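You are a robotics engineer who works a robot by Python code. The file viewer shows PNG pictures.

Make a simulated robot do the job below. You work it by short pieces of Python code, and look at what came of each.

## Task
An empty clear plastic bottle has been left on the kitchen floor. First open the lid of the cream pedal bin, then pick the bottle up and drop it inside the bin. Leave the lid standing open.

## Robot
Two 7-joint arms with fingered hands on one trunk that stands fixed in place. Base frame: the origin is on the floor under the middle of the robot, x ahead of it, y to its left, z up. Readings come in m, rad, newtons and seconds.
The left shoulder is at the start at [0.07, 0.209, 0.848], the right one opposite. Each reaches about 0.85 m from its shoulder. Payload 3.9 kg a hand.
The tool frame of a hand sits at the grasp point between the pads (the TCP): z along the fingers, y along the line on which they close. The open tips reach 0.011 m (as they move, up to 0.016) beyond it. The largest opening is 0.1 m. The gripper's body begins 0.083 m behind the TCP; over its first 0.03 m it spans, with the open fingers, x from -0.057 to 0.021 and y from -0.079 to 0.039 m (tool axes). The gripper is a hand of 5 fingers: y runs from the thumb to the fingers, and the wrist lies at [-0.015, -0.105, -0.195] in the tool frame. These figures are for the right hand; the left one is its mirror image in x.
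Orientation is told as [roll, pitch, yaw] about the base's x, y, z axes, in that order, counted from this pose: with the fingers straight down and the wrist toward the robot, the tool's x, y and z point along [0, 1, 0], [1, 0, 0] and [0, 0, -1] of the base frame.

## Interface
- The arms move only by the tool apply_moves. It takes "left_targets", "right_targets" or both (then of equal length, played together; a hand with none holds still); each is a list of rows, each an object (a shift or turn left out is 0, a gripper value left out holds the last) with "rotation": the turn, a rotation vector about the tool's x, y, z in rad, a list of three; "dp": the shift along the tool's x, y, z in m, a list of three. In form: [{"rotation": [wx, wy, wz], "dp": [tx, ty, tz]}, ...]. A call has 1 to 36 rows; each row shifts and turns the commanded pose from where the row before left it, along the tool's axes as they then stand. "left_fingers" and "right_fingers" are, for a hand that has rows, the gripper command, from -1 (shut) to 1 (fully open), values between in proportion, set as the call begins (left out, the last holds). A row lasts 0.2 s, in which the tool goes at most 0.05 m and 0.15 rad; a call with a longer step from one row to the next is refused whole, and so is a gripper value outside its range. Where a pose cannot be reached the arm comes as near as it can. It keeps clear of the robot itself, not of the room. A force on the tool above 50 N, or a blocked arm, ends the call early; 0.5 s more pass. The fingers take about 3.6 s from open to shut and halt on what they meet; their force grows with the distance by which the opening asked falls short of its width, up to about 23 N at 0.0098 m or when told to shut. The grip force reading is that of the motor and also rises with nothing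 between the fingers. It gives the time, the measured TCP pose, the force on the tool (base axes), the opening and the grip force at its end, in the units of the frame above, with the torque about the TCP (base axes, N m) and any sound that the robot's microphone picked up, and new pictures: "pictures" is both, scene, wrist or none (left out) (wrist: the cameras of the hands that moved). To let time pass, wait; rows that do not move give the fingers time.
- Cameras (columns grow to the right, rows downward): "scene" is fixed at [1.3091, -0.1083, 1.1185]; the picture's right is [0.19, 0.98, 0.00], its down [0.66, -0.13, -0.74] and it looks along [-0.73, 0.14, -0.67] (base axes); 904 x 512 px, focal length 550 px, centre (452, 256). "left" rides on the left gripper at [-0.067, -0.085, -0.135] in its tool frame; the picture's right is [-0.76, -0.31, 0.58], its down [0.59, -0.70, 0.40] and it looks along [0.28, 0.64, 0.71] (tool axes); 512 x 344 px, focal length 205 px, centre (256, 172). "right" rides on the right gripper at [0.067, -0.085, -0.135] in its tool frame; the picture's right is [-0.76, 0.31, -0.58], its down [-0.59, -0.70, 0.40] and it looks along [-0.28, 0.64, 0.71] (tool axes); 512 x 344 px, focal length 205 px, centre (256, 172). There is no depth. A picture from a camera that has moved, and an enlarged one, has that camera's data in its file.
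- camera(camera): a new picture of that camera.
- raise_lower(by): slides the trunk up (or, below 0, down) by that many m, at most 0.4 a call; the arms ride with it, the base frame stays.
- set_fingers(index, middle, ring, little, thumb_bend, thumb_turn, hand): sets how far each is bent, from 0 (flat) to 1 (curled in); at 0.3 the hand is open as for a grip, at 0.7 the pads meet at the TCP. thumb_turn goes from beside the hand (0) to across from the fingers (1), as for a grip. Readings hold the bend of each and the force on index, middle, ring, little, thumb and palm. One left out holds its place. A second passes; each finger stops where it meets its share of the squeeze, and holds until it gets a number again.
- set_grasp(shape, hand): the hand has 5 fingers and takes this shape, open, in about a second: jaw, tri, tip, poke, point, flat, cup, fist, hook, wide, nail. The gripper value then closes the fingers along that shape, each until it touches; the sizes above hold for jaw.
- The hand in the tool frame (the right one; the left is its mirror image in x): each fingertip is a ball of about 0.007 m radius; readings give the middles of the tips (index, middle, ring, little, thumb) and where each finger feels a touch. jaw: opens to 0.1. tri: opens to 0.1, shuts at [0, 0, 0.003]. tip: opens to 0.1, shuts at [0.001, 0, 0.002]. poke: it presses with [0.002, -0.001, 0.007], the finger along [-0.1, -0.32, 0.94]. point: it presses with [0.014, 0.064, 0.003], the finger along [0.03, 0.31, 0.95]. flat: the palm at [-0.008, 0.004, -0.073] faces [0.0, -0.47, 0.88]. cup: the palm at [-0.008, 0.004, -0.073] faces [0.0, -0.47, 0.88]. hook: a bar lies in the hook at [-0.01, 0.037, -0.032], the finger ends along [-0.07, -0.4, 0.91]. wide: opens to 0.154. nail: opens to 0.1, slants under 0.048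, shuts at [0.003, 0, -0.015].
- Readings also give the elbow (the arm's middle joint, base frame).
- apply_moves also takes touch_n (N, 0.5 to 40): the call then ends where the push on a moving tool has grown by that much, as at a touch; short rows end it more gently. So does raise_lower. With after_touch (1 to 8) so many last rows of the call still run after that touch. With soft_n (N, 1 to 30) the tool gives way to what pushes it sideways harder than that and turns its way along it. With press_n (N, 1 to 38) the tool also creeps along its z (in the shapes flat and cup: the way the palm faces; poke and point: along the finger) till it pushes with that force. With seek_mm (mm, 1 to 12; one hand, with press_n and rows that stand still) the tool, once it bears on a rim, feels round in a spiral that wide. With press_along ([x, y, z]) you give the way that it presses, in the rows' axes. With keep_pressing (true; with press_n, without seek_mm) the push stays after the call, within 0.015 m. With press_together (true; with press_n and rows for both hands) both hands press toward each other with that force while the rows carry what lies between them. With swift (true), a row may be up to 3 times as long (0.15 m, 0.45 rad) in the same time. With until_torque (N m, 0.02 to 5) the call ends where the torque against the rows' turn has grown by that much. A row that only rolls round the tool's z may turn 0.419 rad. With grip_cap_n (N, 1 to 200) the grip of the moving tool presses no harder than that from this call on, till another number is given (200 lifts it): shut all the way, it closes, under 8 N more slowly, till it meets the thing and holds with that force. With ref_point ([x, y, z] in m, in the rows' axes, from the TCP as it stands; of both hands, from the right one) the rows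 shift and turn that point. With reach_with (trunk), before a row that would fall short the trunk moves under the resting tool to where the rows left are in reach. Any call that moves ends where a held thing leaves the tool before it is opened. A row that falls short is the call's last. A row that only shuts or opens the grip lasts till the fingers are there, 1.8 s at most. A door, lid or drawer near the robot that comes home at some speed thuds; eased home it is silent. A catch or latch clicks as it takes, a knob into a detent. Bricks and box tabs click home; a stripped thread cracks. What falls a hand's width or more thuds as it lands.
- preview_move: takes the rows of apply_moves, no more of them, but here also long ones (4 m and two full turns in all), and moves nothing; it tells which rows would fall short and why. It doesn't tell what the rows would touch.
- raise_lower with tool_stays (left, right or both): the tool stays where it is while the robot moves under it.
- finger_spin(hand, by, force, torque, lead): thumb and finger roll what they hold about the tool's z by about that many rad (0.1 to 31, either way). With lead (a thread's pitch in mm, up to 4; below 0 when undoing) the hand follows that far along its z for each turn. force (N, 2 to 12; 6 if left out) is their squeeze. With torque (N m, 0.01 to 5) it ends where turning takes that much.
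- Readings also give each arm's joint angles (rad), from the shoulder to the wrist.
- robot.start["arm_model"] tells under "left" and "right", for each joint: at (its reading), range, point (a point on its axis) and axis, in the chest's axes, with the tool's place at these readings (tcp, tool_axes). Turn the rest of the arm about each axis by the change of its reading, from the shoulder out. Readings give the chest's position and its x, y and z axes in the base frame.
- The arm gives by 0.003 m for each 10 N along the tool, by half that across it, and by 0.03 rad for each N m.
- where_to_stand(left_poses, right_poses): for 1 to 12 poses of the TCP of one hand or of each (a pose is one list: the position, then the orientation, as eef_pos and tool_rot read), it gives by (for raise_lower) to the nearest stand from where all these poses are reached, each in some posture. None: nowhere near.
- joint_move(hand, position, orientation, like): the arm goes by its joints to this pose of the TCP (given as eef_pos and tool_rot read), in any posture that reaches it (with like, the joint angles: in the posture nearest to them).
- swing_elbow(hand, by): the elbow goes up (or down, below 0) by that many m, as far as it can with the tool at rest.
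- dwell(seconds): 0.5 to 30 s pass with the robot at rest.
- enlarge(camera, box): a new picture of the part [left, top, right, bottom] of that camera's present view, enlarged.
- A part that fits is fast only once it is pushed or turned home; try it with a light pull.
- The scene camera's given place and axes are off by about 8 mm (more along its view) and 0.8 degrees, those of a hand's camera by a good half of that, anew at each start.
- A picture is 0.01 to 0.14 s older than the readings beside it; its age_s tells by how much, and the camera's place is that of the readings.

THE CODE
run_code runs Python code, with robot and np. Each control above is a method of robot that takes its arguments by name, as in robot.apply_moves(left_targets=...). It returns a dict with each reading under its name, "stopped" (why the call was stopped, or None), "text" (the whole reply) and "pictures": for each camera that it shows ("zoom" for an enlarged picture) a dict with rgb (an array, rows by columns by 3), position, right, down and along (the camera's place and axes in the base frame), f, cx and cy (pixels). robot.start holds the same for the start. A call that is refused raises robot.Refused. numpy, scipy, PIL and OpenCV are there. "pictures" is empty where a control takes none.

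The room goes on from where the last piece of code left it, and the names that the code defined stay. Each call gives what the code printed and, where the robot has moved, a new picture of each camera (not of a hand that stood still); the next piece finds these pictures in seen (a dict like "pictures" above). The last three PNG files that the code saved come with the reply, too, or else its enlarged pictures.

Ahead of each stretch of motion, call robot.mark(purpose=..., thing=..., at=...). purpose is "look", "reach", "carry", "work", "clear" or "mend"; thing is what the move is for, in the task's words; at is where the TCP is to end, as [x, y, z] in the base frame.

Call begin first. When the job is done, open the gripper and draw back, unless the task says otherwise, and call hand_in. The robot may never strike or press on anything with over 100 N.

Request:
begin()

```text
The code runs in /workdir/runs/start0.
time: 0.0
left_eef_pos: [0.5558, 0.2768, 0.7772]
left_tool_rot: [0.0, 0.0, 0.073]
left_ft_force: [0.1, 0.2, 0.3]
left_torque: [0.02, 0.04, -0.02]
left_finger_gap: 0.0998
left_grasp_force: 0.0
left_shape: jaw
left_bend: [0.3, 0.3, 0.3, 0.3, 0.3, 0.98]
left_finger forces: [0.0, 0.0, 0.0, 0.0, 0.0, 0.0]
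left_fingertips: [[-0.0057, 0.0549, -0.0002], [0.0113, 0.0568, 0.0037], [0.0276, 0.0577, -0.0003], [0.0425, 0.0533, -0.021], [0.0002, -0.0581, 0.0039]]
left_joint angles: [2.96, 0.098, -0.159, 1.93, 0.133, -0.431, -0.033]
left_elbow: [0.1496, 0.2384, 1.1241]
right_eef_pos: [0.5763, -0.1647, 0.7311]
right_tool_rot: [-0.001, -0.001, 0.071]
right_ft_force: [0.3, -0.7, 0.5]
right_torque: [-0.01, 0.01, -0.02]
right_finger_gap: 0.1003
right_grasp_force: 0.0
right_shape: jaw
right_bend: [0.3, 0.3, 0.3, 0.3, 0.3, 0.98]
right_finger forces: [0.0, 0.0, 0.1, 0.1, 0.0, 0.1]
right_fingertips: [[0.0065, 0.055, 0.0], [-0.0106, 0.0572, 0.0044], [-0.0279, 0.0573, -0.0004], [-0.0433, 0.0531, -0.0202], [-0.0007, -0.0573, 0.0027]]
right_joint angles: [2.817, 0.016, 0.068, 1.916, -0.007, -0.298, 0.122]
right_elbow: [0.1918, -0.2073, 1.1122]
trunk travel left (down, up): [-0.49, 0.35]
chest position: [0.0002, -0.001, 0.8486]
chest axes: [[1.0, 0.0, 0.0], [0.0, 1.0, 0.0], [0.0, 0.0, 1.0]]
at 0 s; pictures: scene, right, left
```

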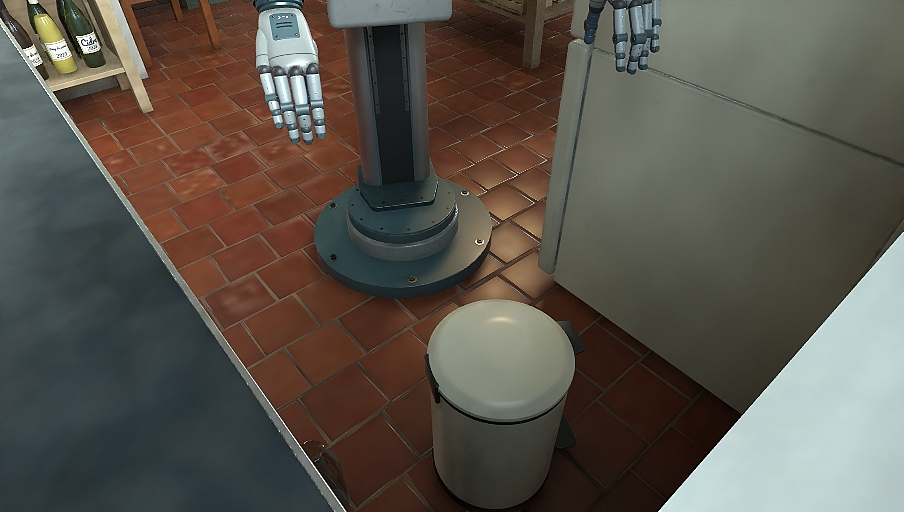

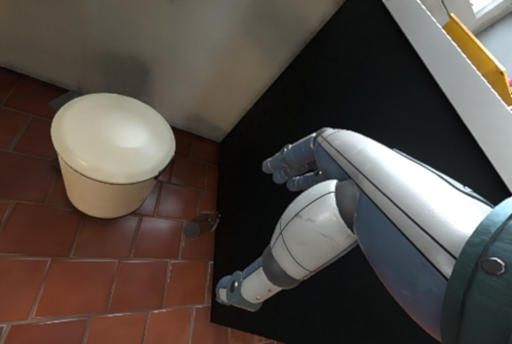

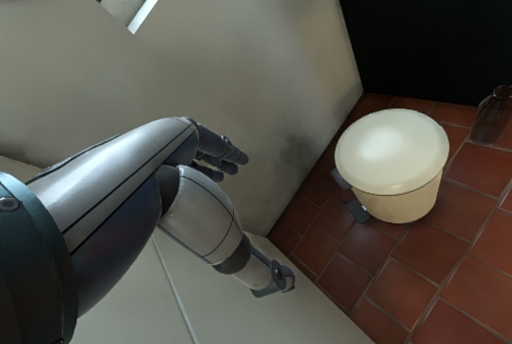

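```python
print({k:v for k,v in robot.start.items() if k not in ('pictures','text')})
for k,p in robot.start['pictures'].items():
    print(k,{a:b for a,b in p.items() if a!='rgb'})
z1=robot.enlarge(camera='scene',box=[400,280,620,512])
z2=robot.enlarge(camera='scene',box=[270,410,400,512])
z3=robot.enlarge(camera='left',box=[310,70,512,240])
```

```text
{'stopped': None, 'time': 0.0, 'left_eef_pos': [0.5558, 0.2768, 0.7772], 'left_tool_rot': [0.0, 0.0, 0.073], 'left_ft_force': [0.1, 0.2, 0.3], 'left_torque': [0.02, 0.04, -0.02], 'left_finger_gap': 0.0998, 'left_grasp_force': 0.0, 'left_shape': 'jaw', 'left_bend': [0.3, 0.3, 0.3, 0.3, 0.3, 0.98], 'left_finger forces': [0.0, 0.0, 0.0, 0.0, 0.0, 0.0], 'left_fingertips': [[-0.0057, 0.0549, -0.0002], [0.0113, 0.0568, 0.0037], [0.0276, 0.0577, -0.0003], [0.0425, 0.0533, -0.021], [0.0002, -0.0581, 0.0039]], 'left_joint angles': [2.96, 0.098, -0.159, 1.93, 0.133, -0.431, -0.033], 'left_elbow': [0.1496, 0.2384, 1.1241], 'right_eef_pos': [0.5763, -0.1647, 0.7311], 'right_tool_rot': [-0.001, -0.001, 0.071], 'right_ft_force': [0.3, -0.7, 0.5], 'right_torque': [-0.01, 0.01, -0.02], 'right_finger_gap': 0.1003, 'right_grasp_force': 0.0, 'right_shape': 'jaw', 'right_bend': [0.3, 0.3, 0.3, 0.3, 0.3, 0.98], 'right_finger forces': [0.0, 0.0, 0.1, 0.1, 0.0, 0.1], 'right_fingertips': [[0.0065, 0.055, 0.0], [-0.0106, 0.0572, 0.0044], [-0.0279, 0.0573, -0.0004], [-0.0433, 0.0531, -0.0202], [-0.0007, -0.0573, 0.0027]], 'right_joint angles': [2.817, 0.016, 0.068, 1.916, -0.007, -0.298, 0.122], 'right_elbow': [0.1918, -0.2073, 1.1122], 'trunk travel left (down, up)': [-0.49, 0.35], 'chest position': [0.0002, -0.001, 0.8486], 'chest axes': [[1.0, 0.0, 0.0], [0.0, 1.0, 0.0], [0.0, 0.0, 1.0]], 'arm_model': {'left': {'at': [2.95938, 0.09809, -0.15882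, 1.93103, 0.13212, -0.43145, -0.03386], 'range': [[-1.15192, 2.96706], [-0.40143, 2.56563], [-2.56563, 2.56563], [0.03491, 2.51327], [-2.86234, 2.86234], [-2.86234, 2.86234], [-3.00197, 3.00197]], 'point': [[0.07, 0.1395, 0.0], [0.07, 0.2087, 0.0], [0.0856, 0.2172, 0.0846], [0.1507, 0.2416, 0.2762], [0.2567, 0.2581, 0.2446], [0.4497, 0.284, 0.124], [0.4827, 0.2864, 0.08]], 'axis': [[0.0, -1.0, 0.0], [-0.9834, 0.0, 0.1813], [-0.1804, -0.0979, -0.9787], [-0.1731, 0.9827, -0.0664], [-0.8425, -0.1128, 0.5267], [-0.2147, -0.8832, 0.4171], [-0.6003, -0.0433, 0.7986]], 'slides': [False, False, False, False, False, False, False], 'tcp': [0.5557, 0.2766, -0.071], 'tool_axes': [[-0.0719, 0.9974, 0.0], [0.9974, 0.0719, 0.0], [0.0, 0.0, -1.0]]}, 'right': {'at': [2.81766, 0.01571, 0.06754, 1.91567, -0.00733, -0.29897, 0.1227], 'range': [[-1.15192, 2.96706], [-0.40143, 2.56563], [-2.56563, 2.56563], [0.03491, 2.51327], [-2.86234, 2.86234], [-2.86234, 2.86234], [-3.00197, 3.00197]], 'point': [[0.07, -0.1395, 0.0], [0.07, -0.2087, 0.0], [0.0975, -0.2101, 0.0819], [0.1898, -0.2113, 0.2637], [0.2925, -0.2036, 0.2204], [0.4719, -0.1878, 0.0787], [0.5049, -0.1855, 0.0348]], 'axis': [[0.0, -1.0, 0.0], [0.948, 0.0, -0.3182], [0.3182, -0.0157, 0.9479], [-0.059, 0.9976, 0.0363], [0.7829, 0.0688, -0.6183], [0.4466, -0.8294, -0.3356], [0.6003, 0.0434, -0.7986]], 'slides': [False, False, False, False, False, False, False], 'tcp': [0.5757, -0.1653, -0.1162], 'tool_axes': [[-0.0721, 0.9974, 0.0], [0.9974, 0.0721, 0.0], [0.0, 0.0, -1.0]]}}}
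scene {'position': array([ 1.3091, -0.1083,  1.1185]), 'right': array([0.1908, 0.9816, 0.    ]), 'down': array([ 0.6612, -0.1285, -0.7391]), 'along': array([-0.7255,  0.141 , -0.6736]), 'f': 549.7, 'cx': 452.0, 'cy': 256.0, 'age_s': 0.061}
right {'position': array([ 0.4841, -0.1039,  0.8661]), 'right': array([ 0.3605, -0.7322,  0.5778]), 'down': array([-0.6581, -0.6387, -0.3987]), 'along': array([ 0.661 , -0.2366, -0.7121]), 'f': 205.1, 'cx': 256.0, 'cy': 172.0, 'age_s': 0.016}
left {'position': array([0.4758, 0.2044, 0.9113]), 'right': array([-0.2511, -0.777 , -0.5773]), 'down': array([-0.744 ,  0.5365, -0.3984]), 'along': array([ 0.6192,  0.3295, -0.7128]), 'f': 205.1, 'cx': 256.0, 'cy': 172.0, 'age_s': 0.024}
at 0 s; pictures: 002_zoom.png, 003_zoom.png, 004_zoom.png
```

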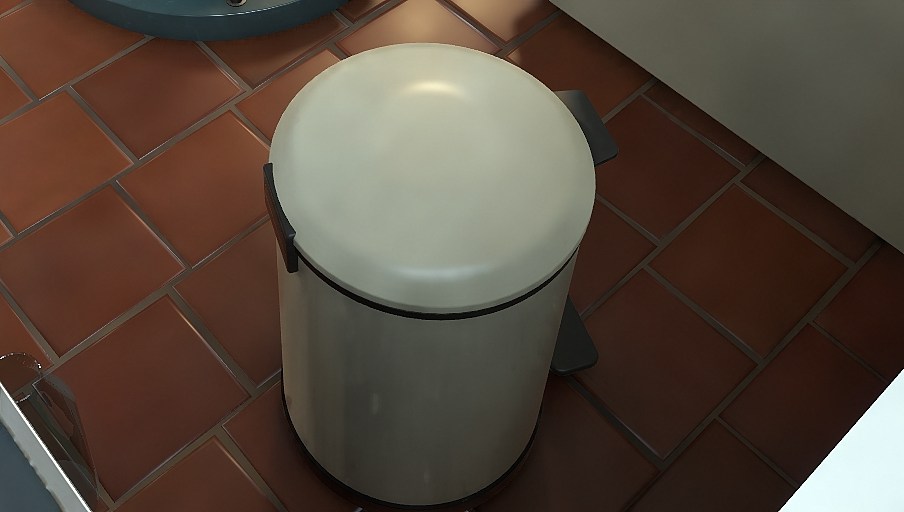

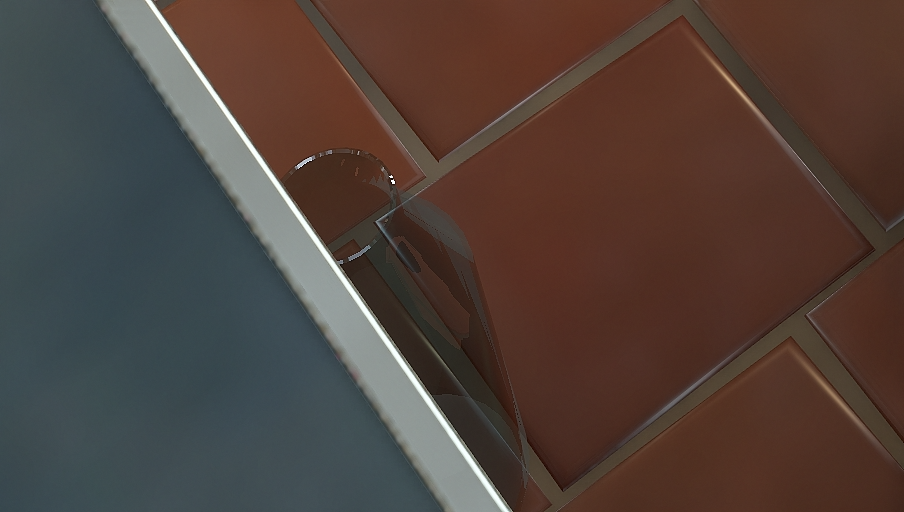

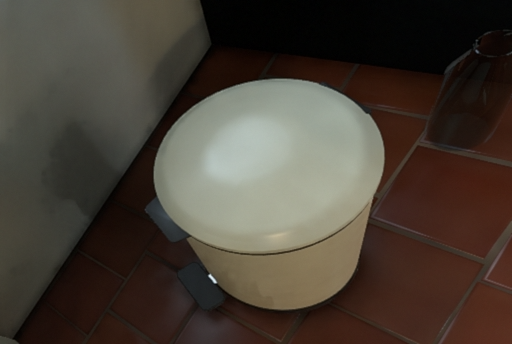

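```python
z4=robot.enlarge(camera='right',box=[35,75,245,250])
z5=robot.enlarge(camera='right',box=[165,190,245,250])
z6=robot.enlarge(camera='scene',box=[530,300,630,380])
for z in (z1,z2,z3,z4,z5,z6):
    print({a:b for a,b in z['pictures']['zoom'].items() if a!='rgb'}, z['pictures']['zoom']['rgb'].shape)
```

```text
{'position': array([ 1.3091, -0.1083,  1.1185]), 'right': array([0.1908, 0.9816, 0.    ]), 'down': array([ 0.6612, -0.1285, -0.7391]), 'along': array([-0.7255,  0.141 , -0.6736]), 'f': 1213.1, 'cx': 324.0, 'cy': -53.0, 'age_s': 0.061} (512, 904, 3)
{'position': array([ 1.3091, -0.1083,  1.1185]), 'right': array([0.1908, 0.9816, 0.    ]), 'down': array([ 0.6612, -0.1285, -0.7391]), 'along': array([-0.7255,  0.141 , -0.6736]), 'f': 2759.3, 'cx': 1039.3, 'cy': -773.0, 'age_s': 0.061} (512, 904, 3)
{'position': array([0.4758, 0.2044, 0.9113]), 'right': array([-0.2511, -0.777 , -0.5773]), 'down': array([-0.744 ,  0.5365, -0.3984]), 'along': array([ 0.6192,  0.3295, -0.7128]), 'f': 415.1, 'cx': -6.0, 'cy': 206.4, 'age_s': 0.024} (344, 512, 3)
{'position': array([ 0.4841, -0.1039,  0.8661]), 'right': array([ 0.3605, -0.7322,  0.5778]), 'down': array([-0.6581, -0.6387, -0.3987]), 'along': array([ 0.661 , -0.2366, -0.7121]), 'f': 403.2, 'cx': 484.0, 'cy': 190.7, 'age_s': 0.016} (344, 512, 3)
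{'position': array([ 0.4841, -0.1039,  0.8661]), 'right': array([ 0.3605, -0.7322,  0.5778]), 'down': array([-0.6581, -0.6387, -0.3987]), 'along': array([ 0.661 , -0.2366, -0.7121]), 'f': 1176.1, 'cx': 548.4, 'cy': -103.2, 'age_s': 0.016} (344, 512, 3)
{'position': array([ 1.3091, -0.1083,  1.1185]), 'right': array([0.1908, 0.9816, 0.    ]), 'down': array([ 0.6612, -0.1285, -0.7391]), 'along': array([-0.7255,  0.141 , -0.6736]), 'f': 3518.1, 'cx': -367.2, 'cy': -281.6, 'age_s': 0.061} (512, 904, 3)
at 0 s; pictures: 005_zoom.png, 006_zoom.png, 007_zoom.png
```

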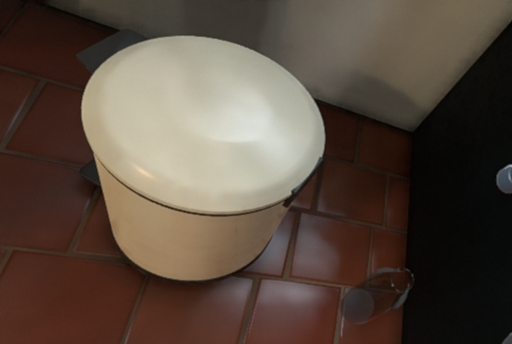

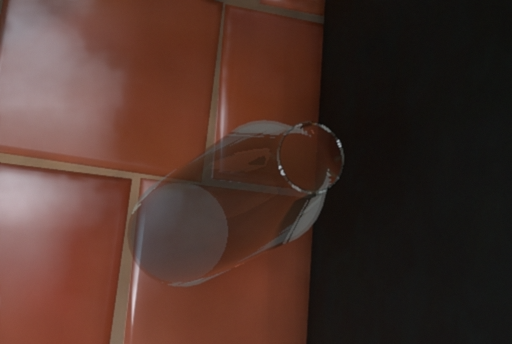

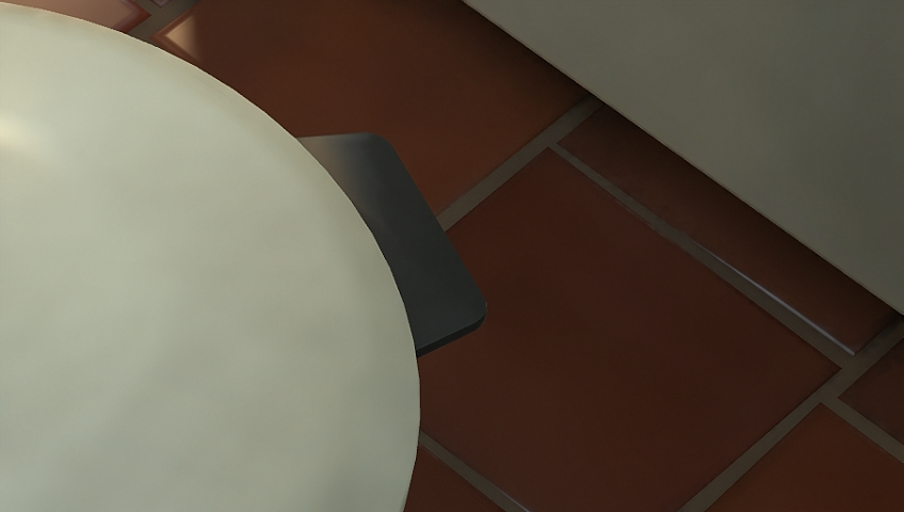

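```python
z7=robot.enlarge(camera='scene',box=[400,335,480,420])
z8=robot.enlarge(camera='left',box=[320,150,400,235])
z9=robot.enlarge(camera='left',box=[440,75,512,155])
```

```text
at 0 s; pictures: 008_zoom.png, 009_zoom.png, 010_zoom.png
```

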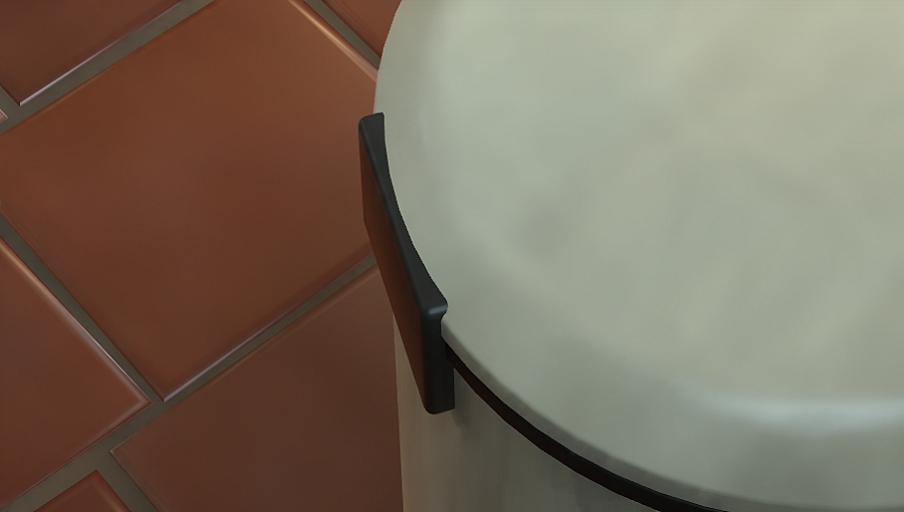

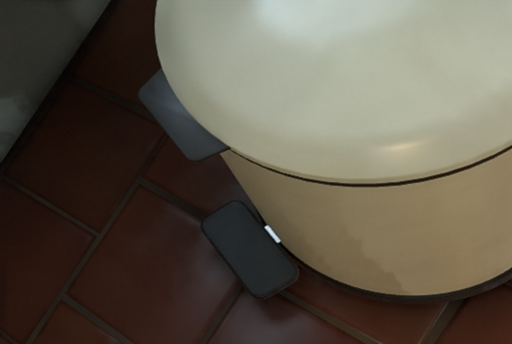

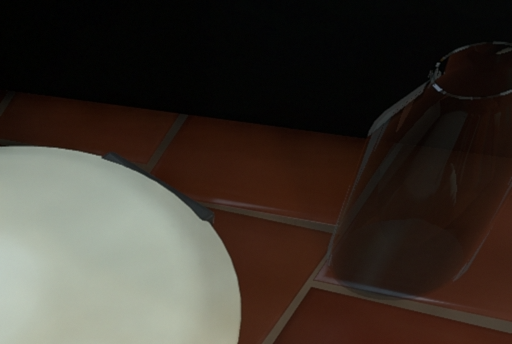

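```python
def P(z): return z['pictures']['zoom']
def ray(p,u,v):
    d=np.array(p['along'])+np.array(p['right'])*(u-p['cx'])/p['f']+np.array(p['down'])*(v-p['cy'])/p['f']
    return np.array(p['position']),d/np.linalg.norm(d)
def tri(*obs):
    A=np.zeros((3,3));b=np.zeros(3);rs=[ray(*o) for o in obs]
    for o,d in rs:
        M=np.eye(3)-np.outer(d,d);A+=M;b+=M@o
    x=np.linalg.solve(A,b)
    return x.round(4),[round(float(np.linalg.norm(np.cross(x-o,d))),4) for o,d in rs]
def onz(p,u,v,z=0):
    o,d=ray(p,u,v);return (o+d*(z-o[2])/d[2]).round(4)
def proj(p,x):
    d=np.array(x)-p['position'];a=d@p['along']
    return np.array([p['cx']+p['f']*(d@p['right'])/a,p['cy']+p['f']*(d@p['down'])/a])
S,R,L=[robot.start['pictures'][k] for k in('scene','right','left')]
print('tab near corner',tri((P(z6),382,135),(P(z8),192,160),(P(z4),77,56)))
print('tab far corner',tri((P(z6),487,315),(P(z8),138,93),(P(z4),126,29)))
print('hinge near',tri((P(z7),368,120),(P(z9),210,212),(P(z4),294,192)))
print('hinge far',tri((P(z7),436,308),(P(z9),108,154),(P(z4),323,159)))
print('bottle mouth',tri((P(z2),339,207),(P(z5),310,158),(P(z9),483,70)))
print('bottle base',onz(P(z5),178,232),onz(P(z9),400,255), tri((P(z5),178,232),(P(z9),400,255)))
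print('pedal far corner',tri((P(z1),598,362),(P(z8),201,222)))
print('corner floor',onz(R,220,142),onz(L,364,92))
print('counter base',onz(R,210,322),onz(L,480,106),onz(R,215,230))
print('wall base',onz(R,0,66),onz(L,267,236))
print('fridge base',onz(S,555,281),onz(S,741,412),onz(L,267,236),onz(L,375,343))
for z in (0.85,0.9,0.92): print('counter edge',z,onz(S,0,22,z),onz(S,345,511,z),onz(S,660,511,z),onz(S,904,232,z))
print('base plate',onz(S,405,297,0),onz(S,315,240,0.03))
```

```text
tab near corner (array([0.7141, 0.2198, 0.3633]), [0.0058, 0.0104, 0.0124])
tab far corner (array([0.7779, 0.2265, 0.3621]), [0.0052, 0.0102, 0.012])
hinge near (array([ 0.7386, -0.0418,  0.3642]), [0.0041, 0.0105, 0.0091])
hinge far (array([ 0.8035, -0.0352,  0.3635]), [0.0046, 0.0108, 0.0111])
bottle mouth (array([ 0.7987, -0.2555,  0.225 ]), [0.0037, 0.0108, 0.0124])
bottle base [ 0.7934 -0.2655  0.    ] [ 0.8118 -0.2489  0.    ] (array([ 0.8236, -0.2765, -0.0579]), [0.009, 0.009])
pedal far corner (array([0.7925, 0.2589, 0.0672]), [0.0055, 0.0055])
corner floor [ 1.28   -0.1207  0.    ] [ 1.298  -0.1012  0.    ]
counter base [ 0.5596 -0.5162  0.    ] [ 0.9141 -0.3144  0.    ] [ 0.8551 -0.3534  0.    ]
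wall base [0.8731 0.6071 0.    ] [0.868  0.6823 0.    ]
fridge base [0.2658 0.3963 0.    ] [0.7551 0.6775 0.    ] [0.868  0.6823 0.    ] [0.3789 0.4197 0.    ]
counter edge 0.85 [ 0.4386 -0.5656  0.85  ] [ 1.1887 -0.1373  0.85  ] [1.2176 0.0113 0.85  ] [1.059 0.291 0.85 ]
counter edge 0.9 [ 0.6007 -0.4805  0.9   ] [ 1.2111 -0.1319  0.9   ] [ 1.2346 -0.011   0.9   ] [1.1055 0.2166 0.9   ]
counter edge 0.92 [ 0.6655 -0.4464  0.92  ] [ 1.2201 -0.1297  0.92  ] [ 1.2414 -0.0199  0.92  ] [1.1242 0.1869 0.92  ]
base plate [ 0.2462 -0.0354  0.    ] [-0.0134 -0.2751  0.03  ]
at 0 s; pictures: none, as the robot has not moved
```

```python
za=robot.enlarge(camera='scene',box=[240,70,360,160])
zb=robot.enlarge(camera='scene',box=[570,0,690,90])
zc=robot.enlarge(camera='scene',box=[300,160,510,310])
from scipy.spatial.transform import Rotation as Rot
R0=np.array([[0,1,0],[1,0,0],[0,0,-1.]]).T
def Rm(rpy): return Rot.from_euler('xyz',rpy).as_matrix()@R0
def rpy(M): return Rot.from_matrix(M@R0.T).as_euler('xyz')
st=robot.start
for h,z in(('right',za),('left',zb)):
    M=Rm(st[h+'_tool_rot'])
    for t in st[h+'_fingertips']:
        w=st[h+'_eef_pos']+M@t
        print(h,w.round(4),proj(P(z),w).round(1),proj(st['pictures'][h],w).round(1))
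print(proj(P(zc),[0,0,0.04]))
```

```text
right [ 0.6307 -0.1543  0.7311] [585.4 403.2] [267.8 161.5]
right [ 0.6341 -0.1712  0.7268] [516.5 433.7] [277.9 171.8]
right [ 0.6354 -0.1885  0.7316] [438.7 426.1] [292.8 179.6]
right [ 0.6323 -0.2041  0.7514] [353.8 351.1] [317.  184.3]
right [ 0.5192 -0.1695  0.7283] [520.  203.6] [227.6 282.5]
left [0.611  0.2751 0.7774] [401.6 432.5] [244.3 162.6]
left [0.6116 0.2922 0.7735] [462.5 442.8] [233.9 172.9]
left [0.6113 0.3085 0.7775] [525.6 421.9] [219.8 180. ]
left [0.6059 0.3231 0.7982] [589.1 328.9] [195.  184.3]
left [0.4978 0.2728 0.7733] [223.2 275.9] [288.  286.7]
[453.25669958 236.32632816]
at 0 s; pictures: 011_zoom.png, 012_zoom.png, 013_zoom.png
```

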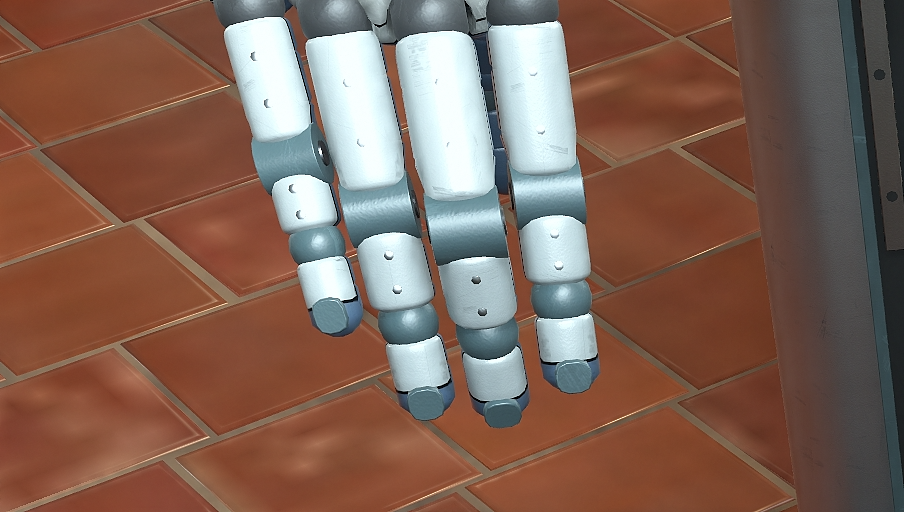

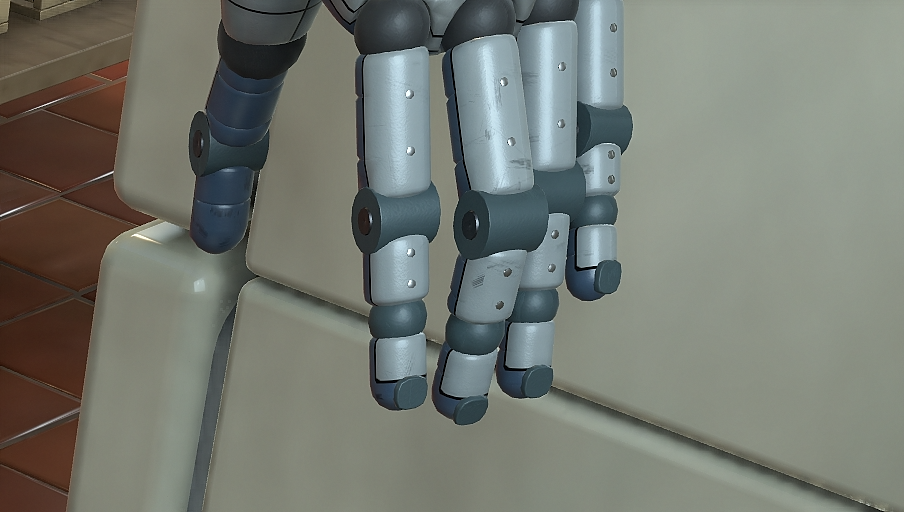

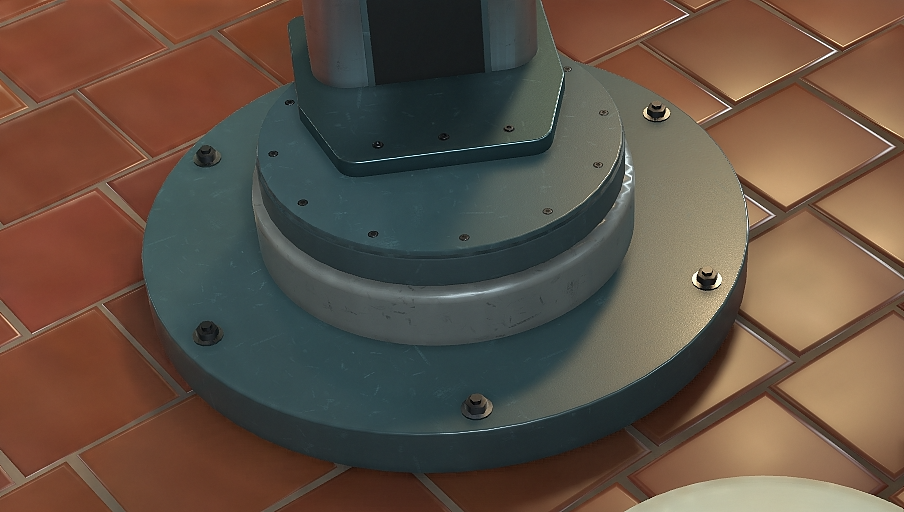

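```python
zd=robot.enlarge(camera='scene',box=[200,270,470,512])
ze=robot.enlarge(camera='right',box=[10,200,230,344])
zf=robot.enlarge(camera='left',box=[330,130,512,344])
```

```text
at 0 s; pictures: 014_zoom.png, 015_zoom.png, 016_zoom.png
```

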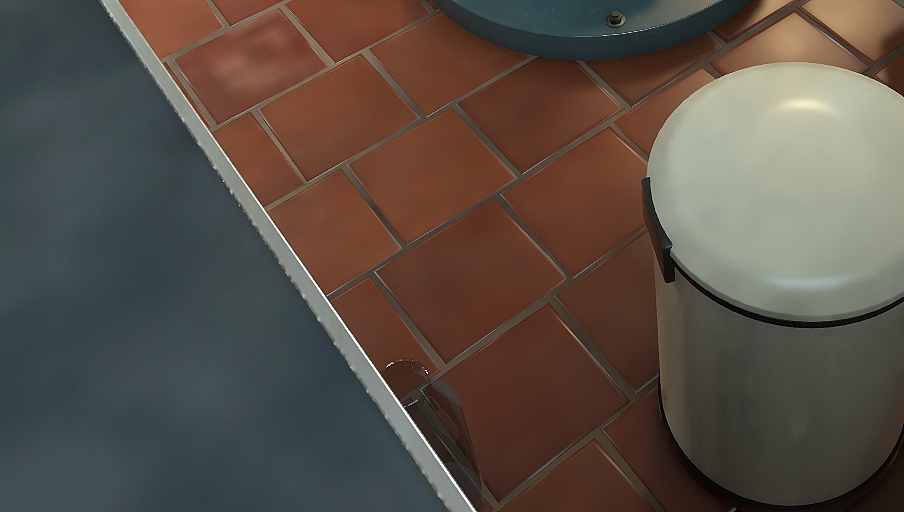

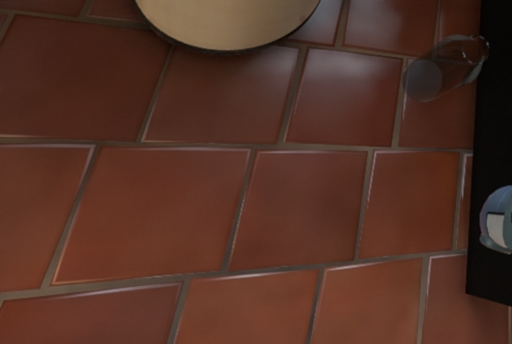

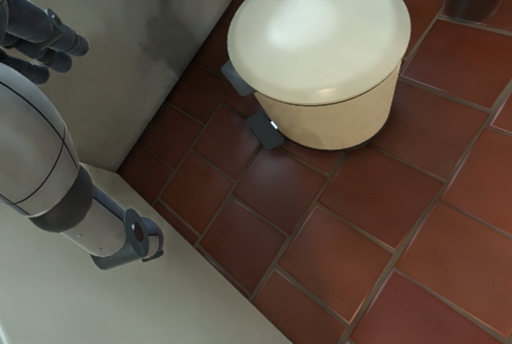

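```python
sp=[(445,368),(372,270),(406,249),(344,164),(498,194),(522,178),(570,281),(550,296),(635,398),(597,432),(452,104),(424,119),(497,509),(416,391)]
rp=[(96,143),(139,144),(253,147),(280,148),(371,149),(395,149),(304,46),(336,48),(224,273),(187,278),(322,266),(356,262),(426,255)]
lp=[(445,184),(438,198),(395,253),(391,265),(315,203),(331,178),(351,326),(492,112),(275,266),(291,238)]
for n,z,l in(('s',zd,sp),('r',ze,rp),('l',zf,lp)):
    for i,q in enumerate(l): print(n,i,q,onz(P(z),*q))
```

```text
s 0 (445, 368) [ 0.6556 -0.2505  0.    ]
s 1 (372, 270) [ 0.5208 -0.3265  0.    ]
s 2 (406, 249) [ 0.5001 -0.2891  0.    ]
s 3 (344, 164) [ 0.3631 -0.3616  0.    ]
s 4 (498, 194) [ 0.4433 -0.182   0.    ]
s 5 (522, 178) [ 0.4252 -0.1524  0.    ]
s 6 (570, 281) [ 0.5769 -0.1117  0.    ]
s 7 (550, 296) [ 0.5915 -0.1352  0.    ]
s 8 (635, 398) [ 0.7258 -0.0618  0.    ]
s 9 (597, 432) [ 0.754  -0.1043  0.    ]
s 10 (452, 104) [ 0.2914 -0.2302  0.    ]
s 11 (424, 119) [ 0.3098 -0.2655  0.    ]
s 12 (497, 509) [ 0.8109 -0.2068  0.    ]
s 13 (416, 391) [ 0.6756 -0.2804  0.    ]
r 0 (96, 143) [0.4998 0.0315 0.    ]
r 1 (139, 144) [ 0.5196 -0.005   0.    ]
r 2 (253, 147) [ 0.5793 -0.1166  0.    ]
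r 3 (280, 148) [ 0.5951 -0.1468  0.    ]
r 4 (371, 149) [ 0.6576 -0.2592  0.    ]
r 5 (395, 149) [ 0.6765 -0.2924  0.    ]
r 6 (304, 46) [ 0.7289 -0.0743  0.    ]
r 7 (336, 48) [ 0.7543 -0.1146  0.    ]
r 8 (224, 273) [ 0.4496 -0.1916  0.    ]
r 9 (187, 278) [ 0.4301 -0.1589  0.    ]
r 10 (322, 266) [ 0.5027 -0.2951  0.    ]
r 11 (356, 262) [ 0.5251 -0.3347  0.    ]
r 12 (426, 255) [ 0.5755 -0.4267  0.    ]
l 0 (445, 184) [0.5347 0.0213 0.    ]
l 1 (438, 198) [0.5181 0.0464 0.    ]
l 2 (395, 253) [0.4611 0.1651 0.    ]
l 3 (391, 265) [0.4461 0.1834 0.    ]
l 4 (315, 203) [0.5851 0.2368 0.    ]
l 5 (331, 178) [0.6176 0.1798 0.    ]
l 6 (351, 326) [0.3795 0.3039 0.    ]
l 7 (492, 112) [ 0.6144 -0.1223  0.    ]
l 8 (275, 266) [0.5037 0.3792 0.    ]
l 9 (291, 238) [0.541  0.3194 0.    ]
at 0 s; pictures: none, as the robot has not moved
```

```python
from scipy.optimize import least_squares
def adj(p,c):
    q=dict(p);B=np.array([p['right'],p['down'],p['along']]).T
    B2=B@Rot.from_rotvec(c[3:]).as_matrix()
    q['position']=np.array(p['position'])+B@c[:3];q['right'],q['down'],q['along']=B2.T
    return q
known=[]
for h,z,px in(('right',za,[(570,367),(499,400),(426,393),(337,310)]),('left',zb,[(398,385),(459,397),(523,373),(590,277),(217,229)])):
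    M=Rm(st[h+'_tool_rot'])
    for t,q in zip(st[h+'_fingertips'],px): known.append((0,P(z),q,st[h+'_eef_pos']+M@t))
bolts=[((477,407),0),((707,279),60),((656,113),120),((208,334),-60),((207,157),-120)]
fl=[]
for s,r,l in [(6,2,None),(7,3,7),(0,4,None),(13,5,None),(8,6,None),(9,7,None),(4,8,None),(5,9,None),(2,10,None),(1,11,None),(None,0,1),(None,1,0)]:
    o=[]
    if s is not None:o.append((0,P(zd),sp[s]))
    if r is not None:o.append((1,P(ze),rp[r]))
    if l is not None:o.append((2,P(zf),lp[l]))
    fl.append(o)
fl.append([(1,P(z4),(413,131)),(2,P(z3),(211,45))])
free={'tabn':[(0,P(z6),(382,135)),(2,P(z8),(192,160)),(1,P(z4),(77,56))],
'tabf':[(0,P(z6),(487,315)),(2,P(z8),(138,93)),(1,P(z4),(126,29))],
'hn':[(0,P(z7),(364,120)),(2,P(z9),(210,212)),(1,P(z4),(294,192))],
'hf':[(0,P(z7),(430,310)),(2,P(z9),(108,154)),(1,P(z4),(323,159))],
'mouth':[(0,P(z2),(339,207)),(1,P(z5),(310,158)),(2,P(z9),(483,70))]}
def res(x):
    C=x[:18].reshape(3,6);r=[]
    r+=list(C[0]/np.array([.006,.006,.01,.012,.012,.012]))
    for k in(1,2): r+=list(C[k]/np.array([.004,.004,.005,.008,.008,.008]))
    def e(c,p,q,w,s=1): return list((proj(adj(p,C[c]),w)-q)/p['f']/(0.0012 if c==0 else 0.0025)/s)
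    for c,p,q,w in known:r+=e(c,p,q,w)
    rb,hb=x[18:20]
    for q,a in bolts:r+=e(0,P(zc),q,[rb*np.cos(np.radians(a)),rb*np.sin(np.radians(a)),hb])
    i=20
    for o in fl:
        for c,p,q in o:r+=e(c,p,q,[x[i],x[i+1],0])
        i+=2
    for o in free.values():
        for c,p,q in o:r+=e(c,p,q,x[i:i+3])
        i+=3
    return np.array(r)
x0=np.r_[np.zeros(18),.23,.04,np.concatenate([onz(o[0][1],*o[0][2])[:2] for o in fl]),np.concatenate([tri(*[(p,*q) for c,p,q in o])[0] for o in free.values()])]
sol=least_squares(res,x0);C=sol.x[:18].reshape(3,6)
np.set_printoptions(precision=4,suppress=True,linewidth=150)
print(C,sol.x[18:20],sol.cost,np.abs(sol.fun).max());print(sol.fun.round(1))
pts=dict(zip(free,sol.x[-15:].reshape(-1,3)));print(pts, sol.x[-17:-15])
```

```text
[[-0.0013  0.0015  0.0048 -0.0091  0.0039  0.0029]
 [-0.0001 -0.0043  0.0012  0.0125 -0.004   0.0031]
 [ 0.0013  0.001  -0.0041 -0.005   0.0077 -0.0064]] [0.2452 0.0423] 56.75585303787603 4.237662128104413
[-0.2  0.2  0.5 -0.8  0.3  0.2 -0.  -1.1  0.2  1.6 -0.5  0.4  0.3  0.2 -0.8 -0.6  1.  -0.8 -0.1 -0.7  0.3 -1.2 -1.2 -1.4 -0.5  0.5  0.3  0.6  0.3
  0.1  0.2  0.9 -0.6  1.3  0.3  0.3  4.2 -0.3  0.6 -2.4 -3.1 -1.9  2.1  2.3 -2.4  2.1  1.4 -1.   1.6  0.6  0.2  0.6 -0.6 -1.3  1.1  0.2  0.2  0.2
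  0.1  0.3 -0.6  0.1 -0.8 -0.4 -0.1  0.3 -0.4  0.2  0.3 -0.3  0.6  0.1 -0.6  0.4 -0.6 -0.2  0.3 -0.7  0.5 -0.   0.3 -0.4  0.5  0.  -0.2  0.6 -0.5
  0.2  1.6  1.2 -1.4  1.8 -1.7 -0.7  1.  -2.  -0.4  0.8 -0.6 -0.5 -0.7  0.6  0.2 -0.1 -0.5 -0.6 -0.1 -0.  -0.   0.4  0.2 -0.2  0.5 -0.3 -0.2  0.2
  0.7  0.6  0.1  0.3  0.4 -0.4 -0.6 -0.2 -1.  -0.4 -0.1 -0.2 -0.6  0.4]
{'tabn': array([0.7178, 0.2217, 0.3584]), 'tabf': array([0.7816, 0.2287, 0.3578]), 'hn': array([ 0.7427, -0.0414,  0.3617]), 'hf': array([ 0.808 , -0.0347,  0.3613]), 'mouth': array([ 0.8032, -0.2542,  0.2246])} [ 1.2943 -0.1037]
at 0 s; pictures: none, as the robot has not moved
```

```python
A=lambda z,c=0: adj(P(z),C[c])
def circ(ps):
    ps=np.array(ps)[:,:2];s=least_squares(lambda x:np.linalg.norm(ps-x[:2],axis=1)-x[2],[*ps.mean(0),.1]);return s.x,np.abs(s.fun).max()
for zz in(.355,.36,.365):
    print('lid',zz,circ([onz(A(z1),*q,zz) for q in[(420,43),(340,61),(290,101),(270,155),(595,180),(580,125),(552,90),(500,58),(585,232),(440,313),(350,293),(520,292)]]))
print('base',circ([onz(A(z1),*q,0.0) for q in[(283,405),(300,455),(340,492),(490,495),(530,452),(542,415)]]))
print('mouth',circ([onz(A(z5,1),*q,.2246) for q in[(277,157),(310,122),(344,157),(312,193)]]),circ([onz(A(z2),*q,.2246) for q in[(285,180),(340,150),(393,180),(397,207),(345,261)]]))
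print('bottle base',circ([onz(A(z5,1),*q,0.002) for q in[(129,232),(178,183),(228,232),(180,283)]]))
print('tab',[onz(A(z6),*q,.36) for q in[(298,138),(380,132),(390,142),(486,305),(480,322),(417,349)]])
print('hinge',[onz(A(z7),*q,.3615) for q in[(360,120),(383,113),(427,313),(447,308)]])
Sa,Ra,La=adj(S,C[0]),adj(R,C[1]),adj(L,C[2])
print('counter base',onz(Ra,210,322),onz(La,480,106),onz(Ra,215,230),onz(A(z5,1),307,340),onz(A(z5,1),325,5))
for z in (0.85,0.88,0.9,0.92): print('counter edge',z,onz(Sa,0,22,z),onz(Sa,345,511,z),onz(Sa,660,511,z),onz(Sa,904,232,z))
print('fridge base',onz(Sa,555,281),onz(Sa,741,412),onz(La,267,236),onz(La,375,343),onz(Sa,541,268,.05))
import cv2
from PIL import Image
def overlay(p,lines,name,scale=1):
    im=cv2.resize(np.ascontiguousarray(p['rgb']),None,fx=scale,fy=scale,interpolation=cv2.INTER_CUBIC)
    for l in lines:
        q=np.array([proj(p,w)*scale for w in l]).round().astype(np.int32)
        if len(q)==1: cv2.circle(im,tuple(int(a) for a in q[0]),3,(0,255,0),1)
        else: cv2.polylines(im,[q],False,(0,255,0),1)
    Image.fromarray(im).save(name)
def ring(c,r,z): return [[c[0]+r*np.cos(a),c[1]+r*np.sin(a),z] for a in np.linspace(0,2*np.pi,40)]
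bc=[.803,-.254]
ls=[ring(bc,.033,0),ring(bc,.035,.16),ring(bc,.02,.2246)]
overlay(A(z5,1),ls,'o1.png',2);overlay(A(z9,2),ls,'o2.png',2);overlay(A(z2),ls,'o3.png')
```

```text
lid 0.355 (array([0.7615, 0.0838, 0.1265]), np.float64(0.0025792789756611534))
lid 0.36 (array([0.7651, 0.0826, 0.1256]), np.float64(0.002545621966425271))
lid 0.365 (array([0.7687, 0.0813, 0.1248]), np.float64(0.002564336423519817))
base (array([0.7572, 0.0875, 0.1272]), np.float64(0.0015282599849992529))
mouth (array([ 0.8039, -0.2549,  0.0215]), np.float64(0.00016459854631880808)) (array([ 0.8034, -0.2547,  0.0211]), np.float64(0.00043468766881218923))
bottle base (array([ 0.8049, -0.254 ,  0.0363]), np.float64(0.00037138202149492733))
tab [array([0.7148, 0.1987, 0.36  ]), array([0.7172, 0.2219, 0.36  ]), array([0.7212, 0.2234, 0.36  ]), array([0.78  , 0.2287, 0.36  ]), array([0.785 , 0.2251, 0.36  ]), array([0.7901, 0.2055, 0.36  ])]
hinge [array([ 0.7427, -0.0431,  0.3615]), array([ 0.7415, -0.0364,  0.3615]), array([ 0.8085, -0.0358,  0.3615]), array([ 0.808 , -0.0303,  0.3615])]
counter base [ 0.572  -0.5041  0.    ] [ 0.9091 -0.324   0.    ] [ 0.8672 -0.3408  0.    ] [ 0.7954 -0.3803  0.    ] [ 1.0338 -0.2481  0.    ]
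counter edge 0.85 [ 0.4728 -0.5434  0.85  ] [ 1.1906 -0.1372  0.85  ] [1.2196 0.0083 0.85  ] [1.067  0.2807 0.85  ]
counter edge 0.88 [ 0.5675 -0.4941  0.88  ] [ 1.2037 -0.134   0.88  ] [ 1.2294 -0.005   0.88  ] [1.0942 0.2364 0.88  ]
counter edge 0.9 [ 0.6306 -0.4612  0.9   ] [ 1.2125 -0.1319  0.9   ] [ 1.236  -0.0139  0.9   ] [1.1123 0.2069 0.9   ]
counter edge 0.92 [ 0.6937 -0.4283  0.92  ] [ 1.2213 -0.1297  0.92  ] [ 1.2426 -0.0228  0.92  ] [1.1304 0.1774 0.92  ]
fridge base [0.2887 0.3928 0.    ] [0.7712 0.6708 0.    ] [0.8551 0.6722 0.    ] [0.3689 0.4099 0.    ] [0.2785 0.3488 0.05  ]
at 0 s; pictures: o1.png, o2.png, o3.png
```

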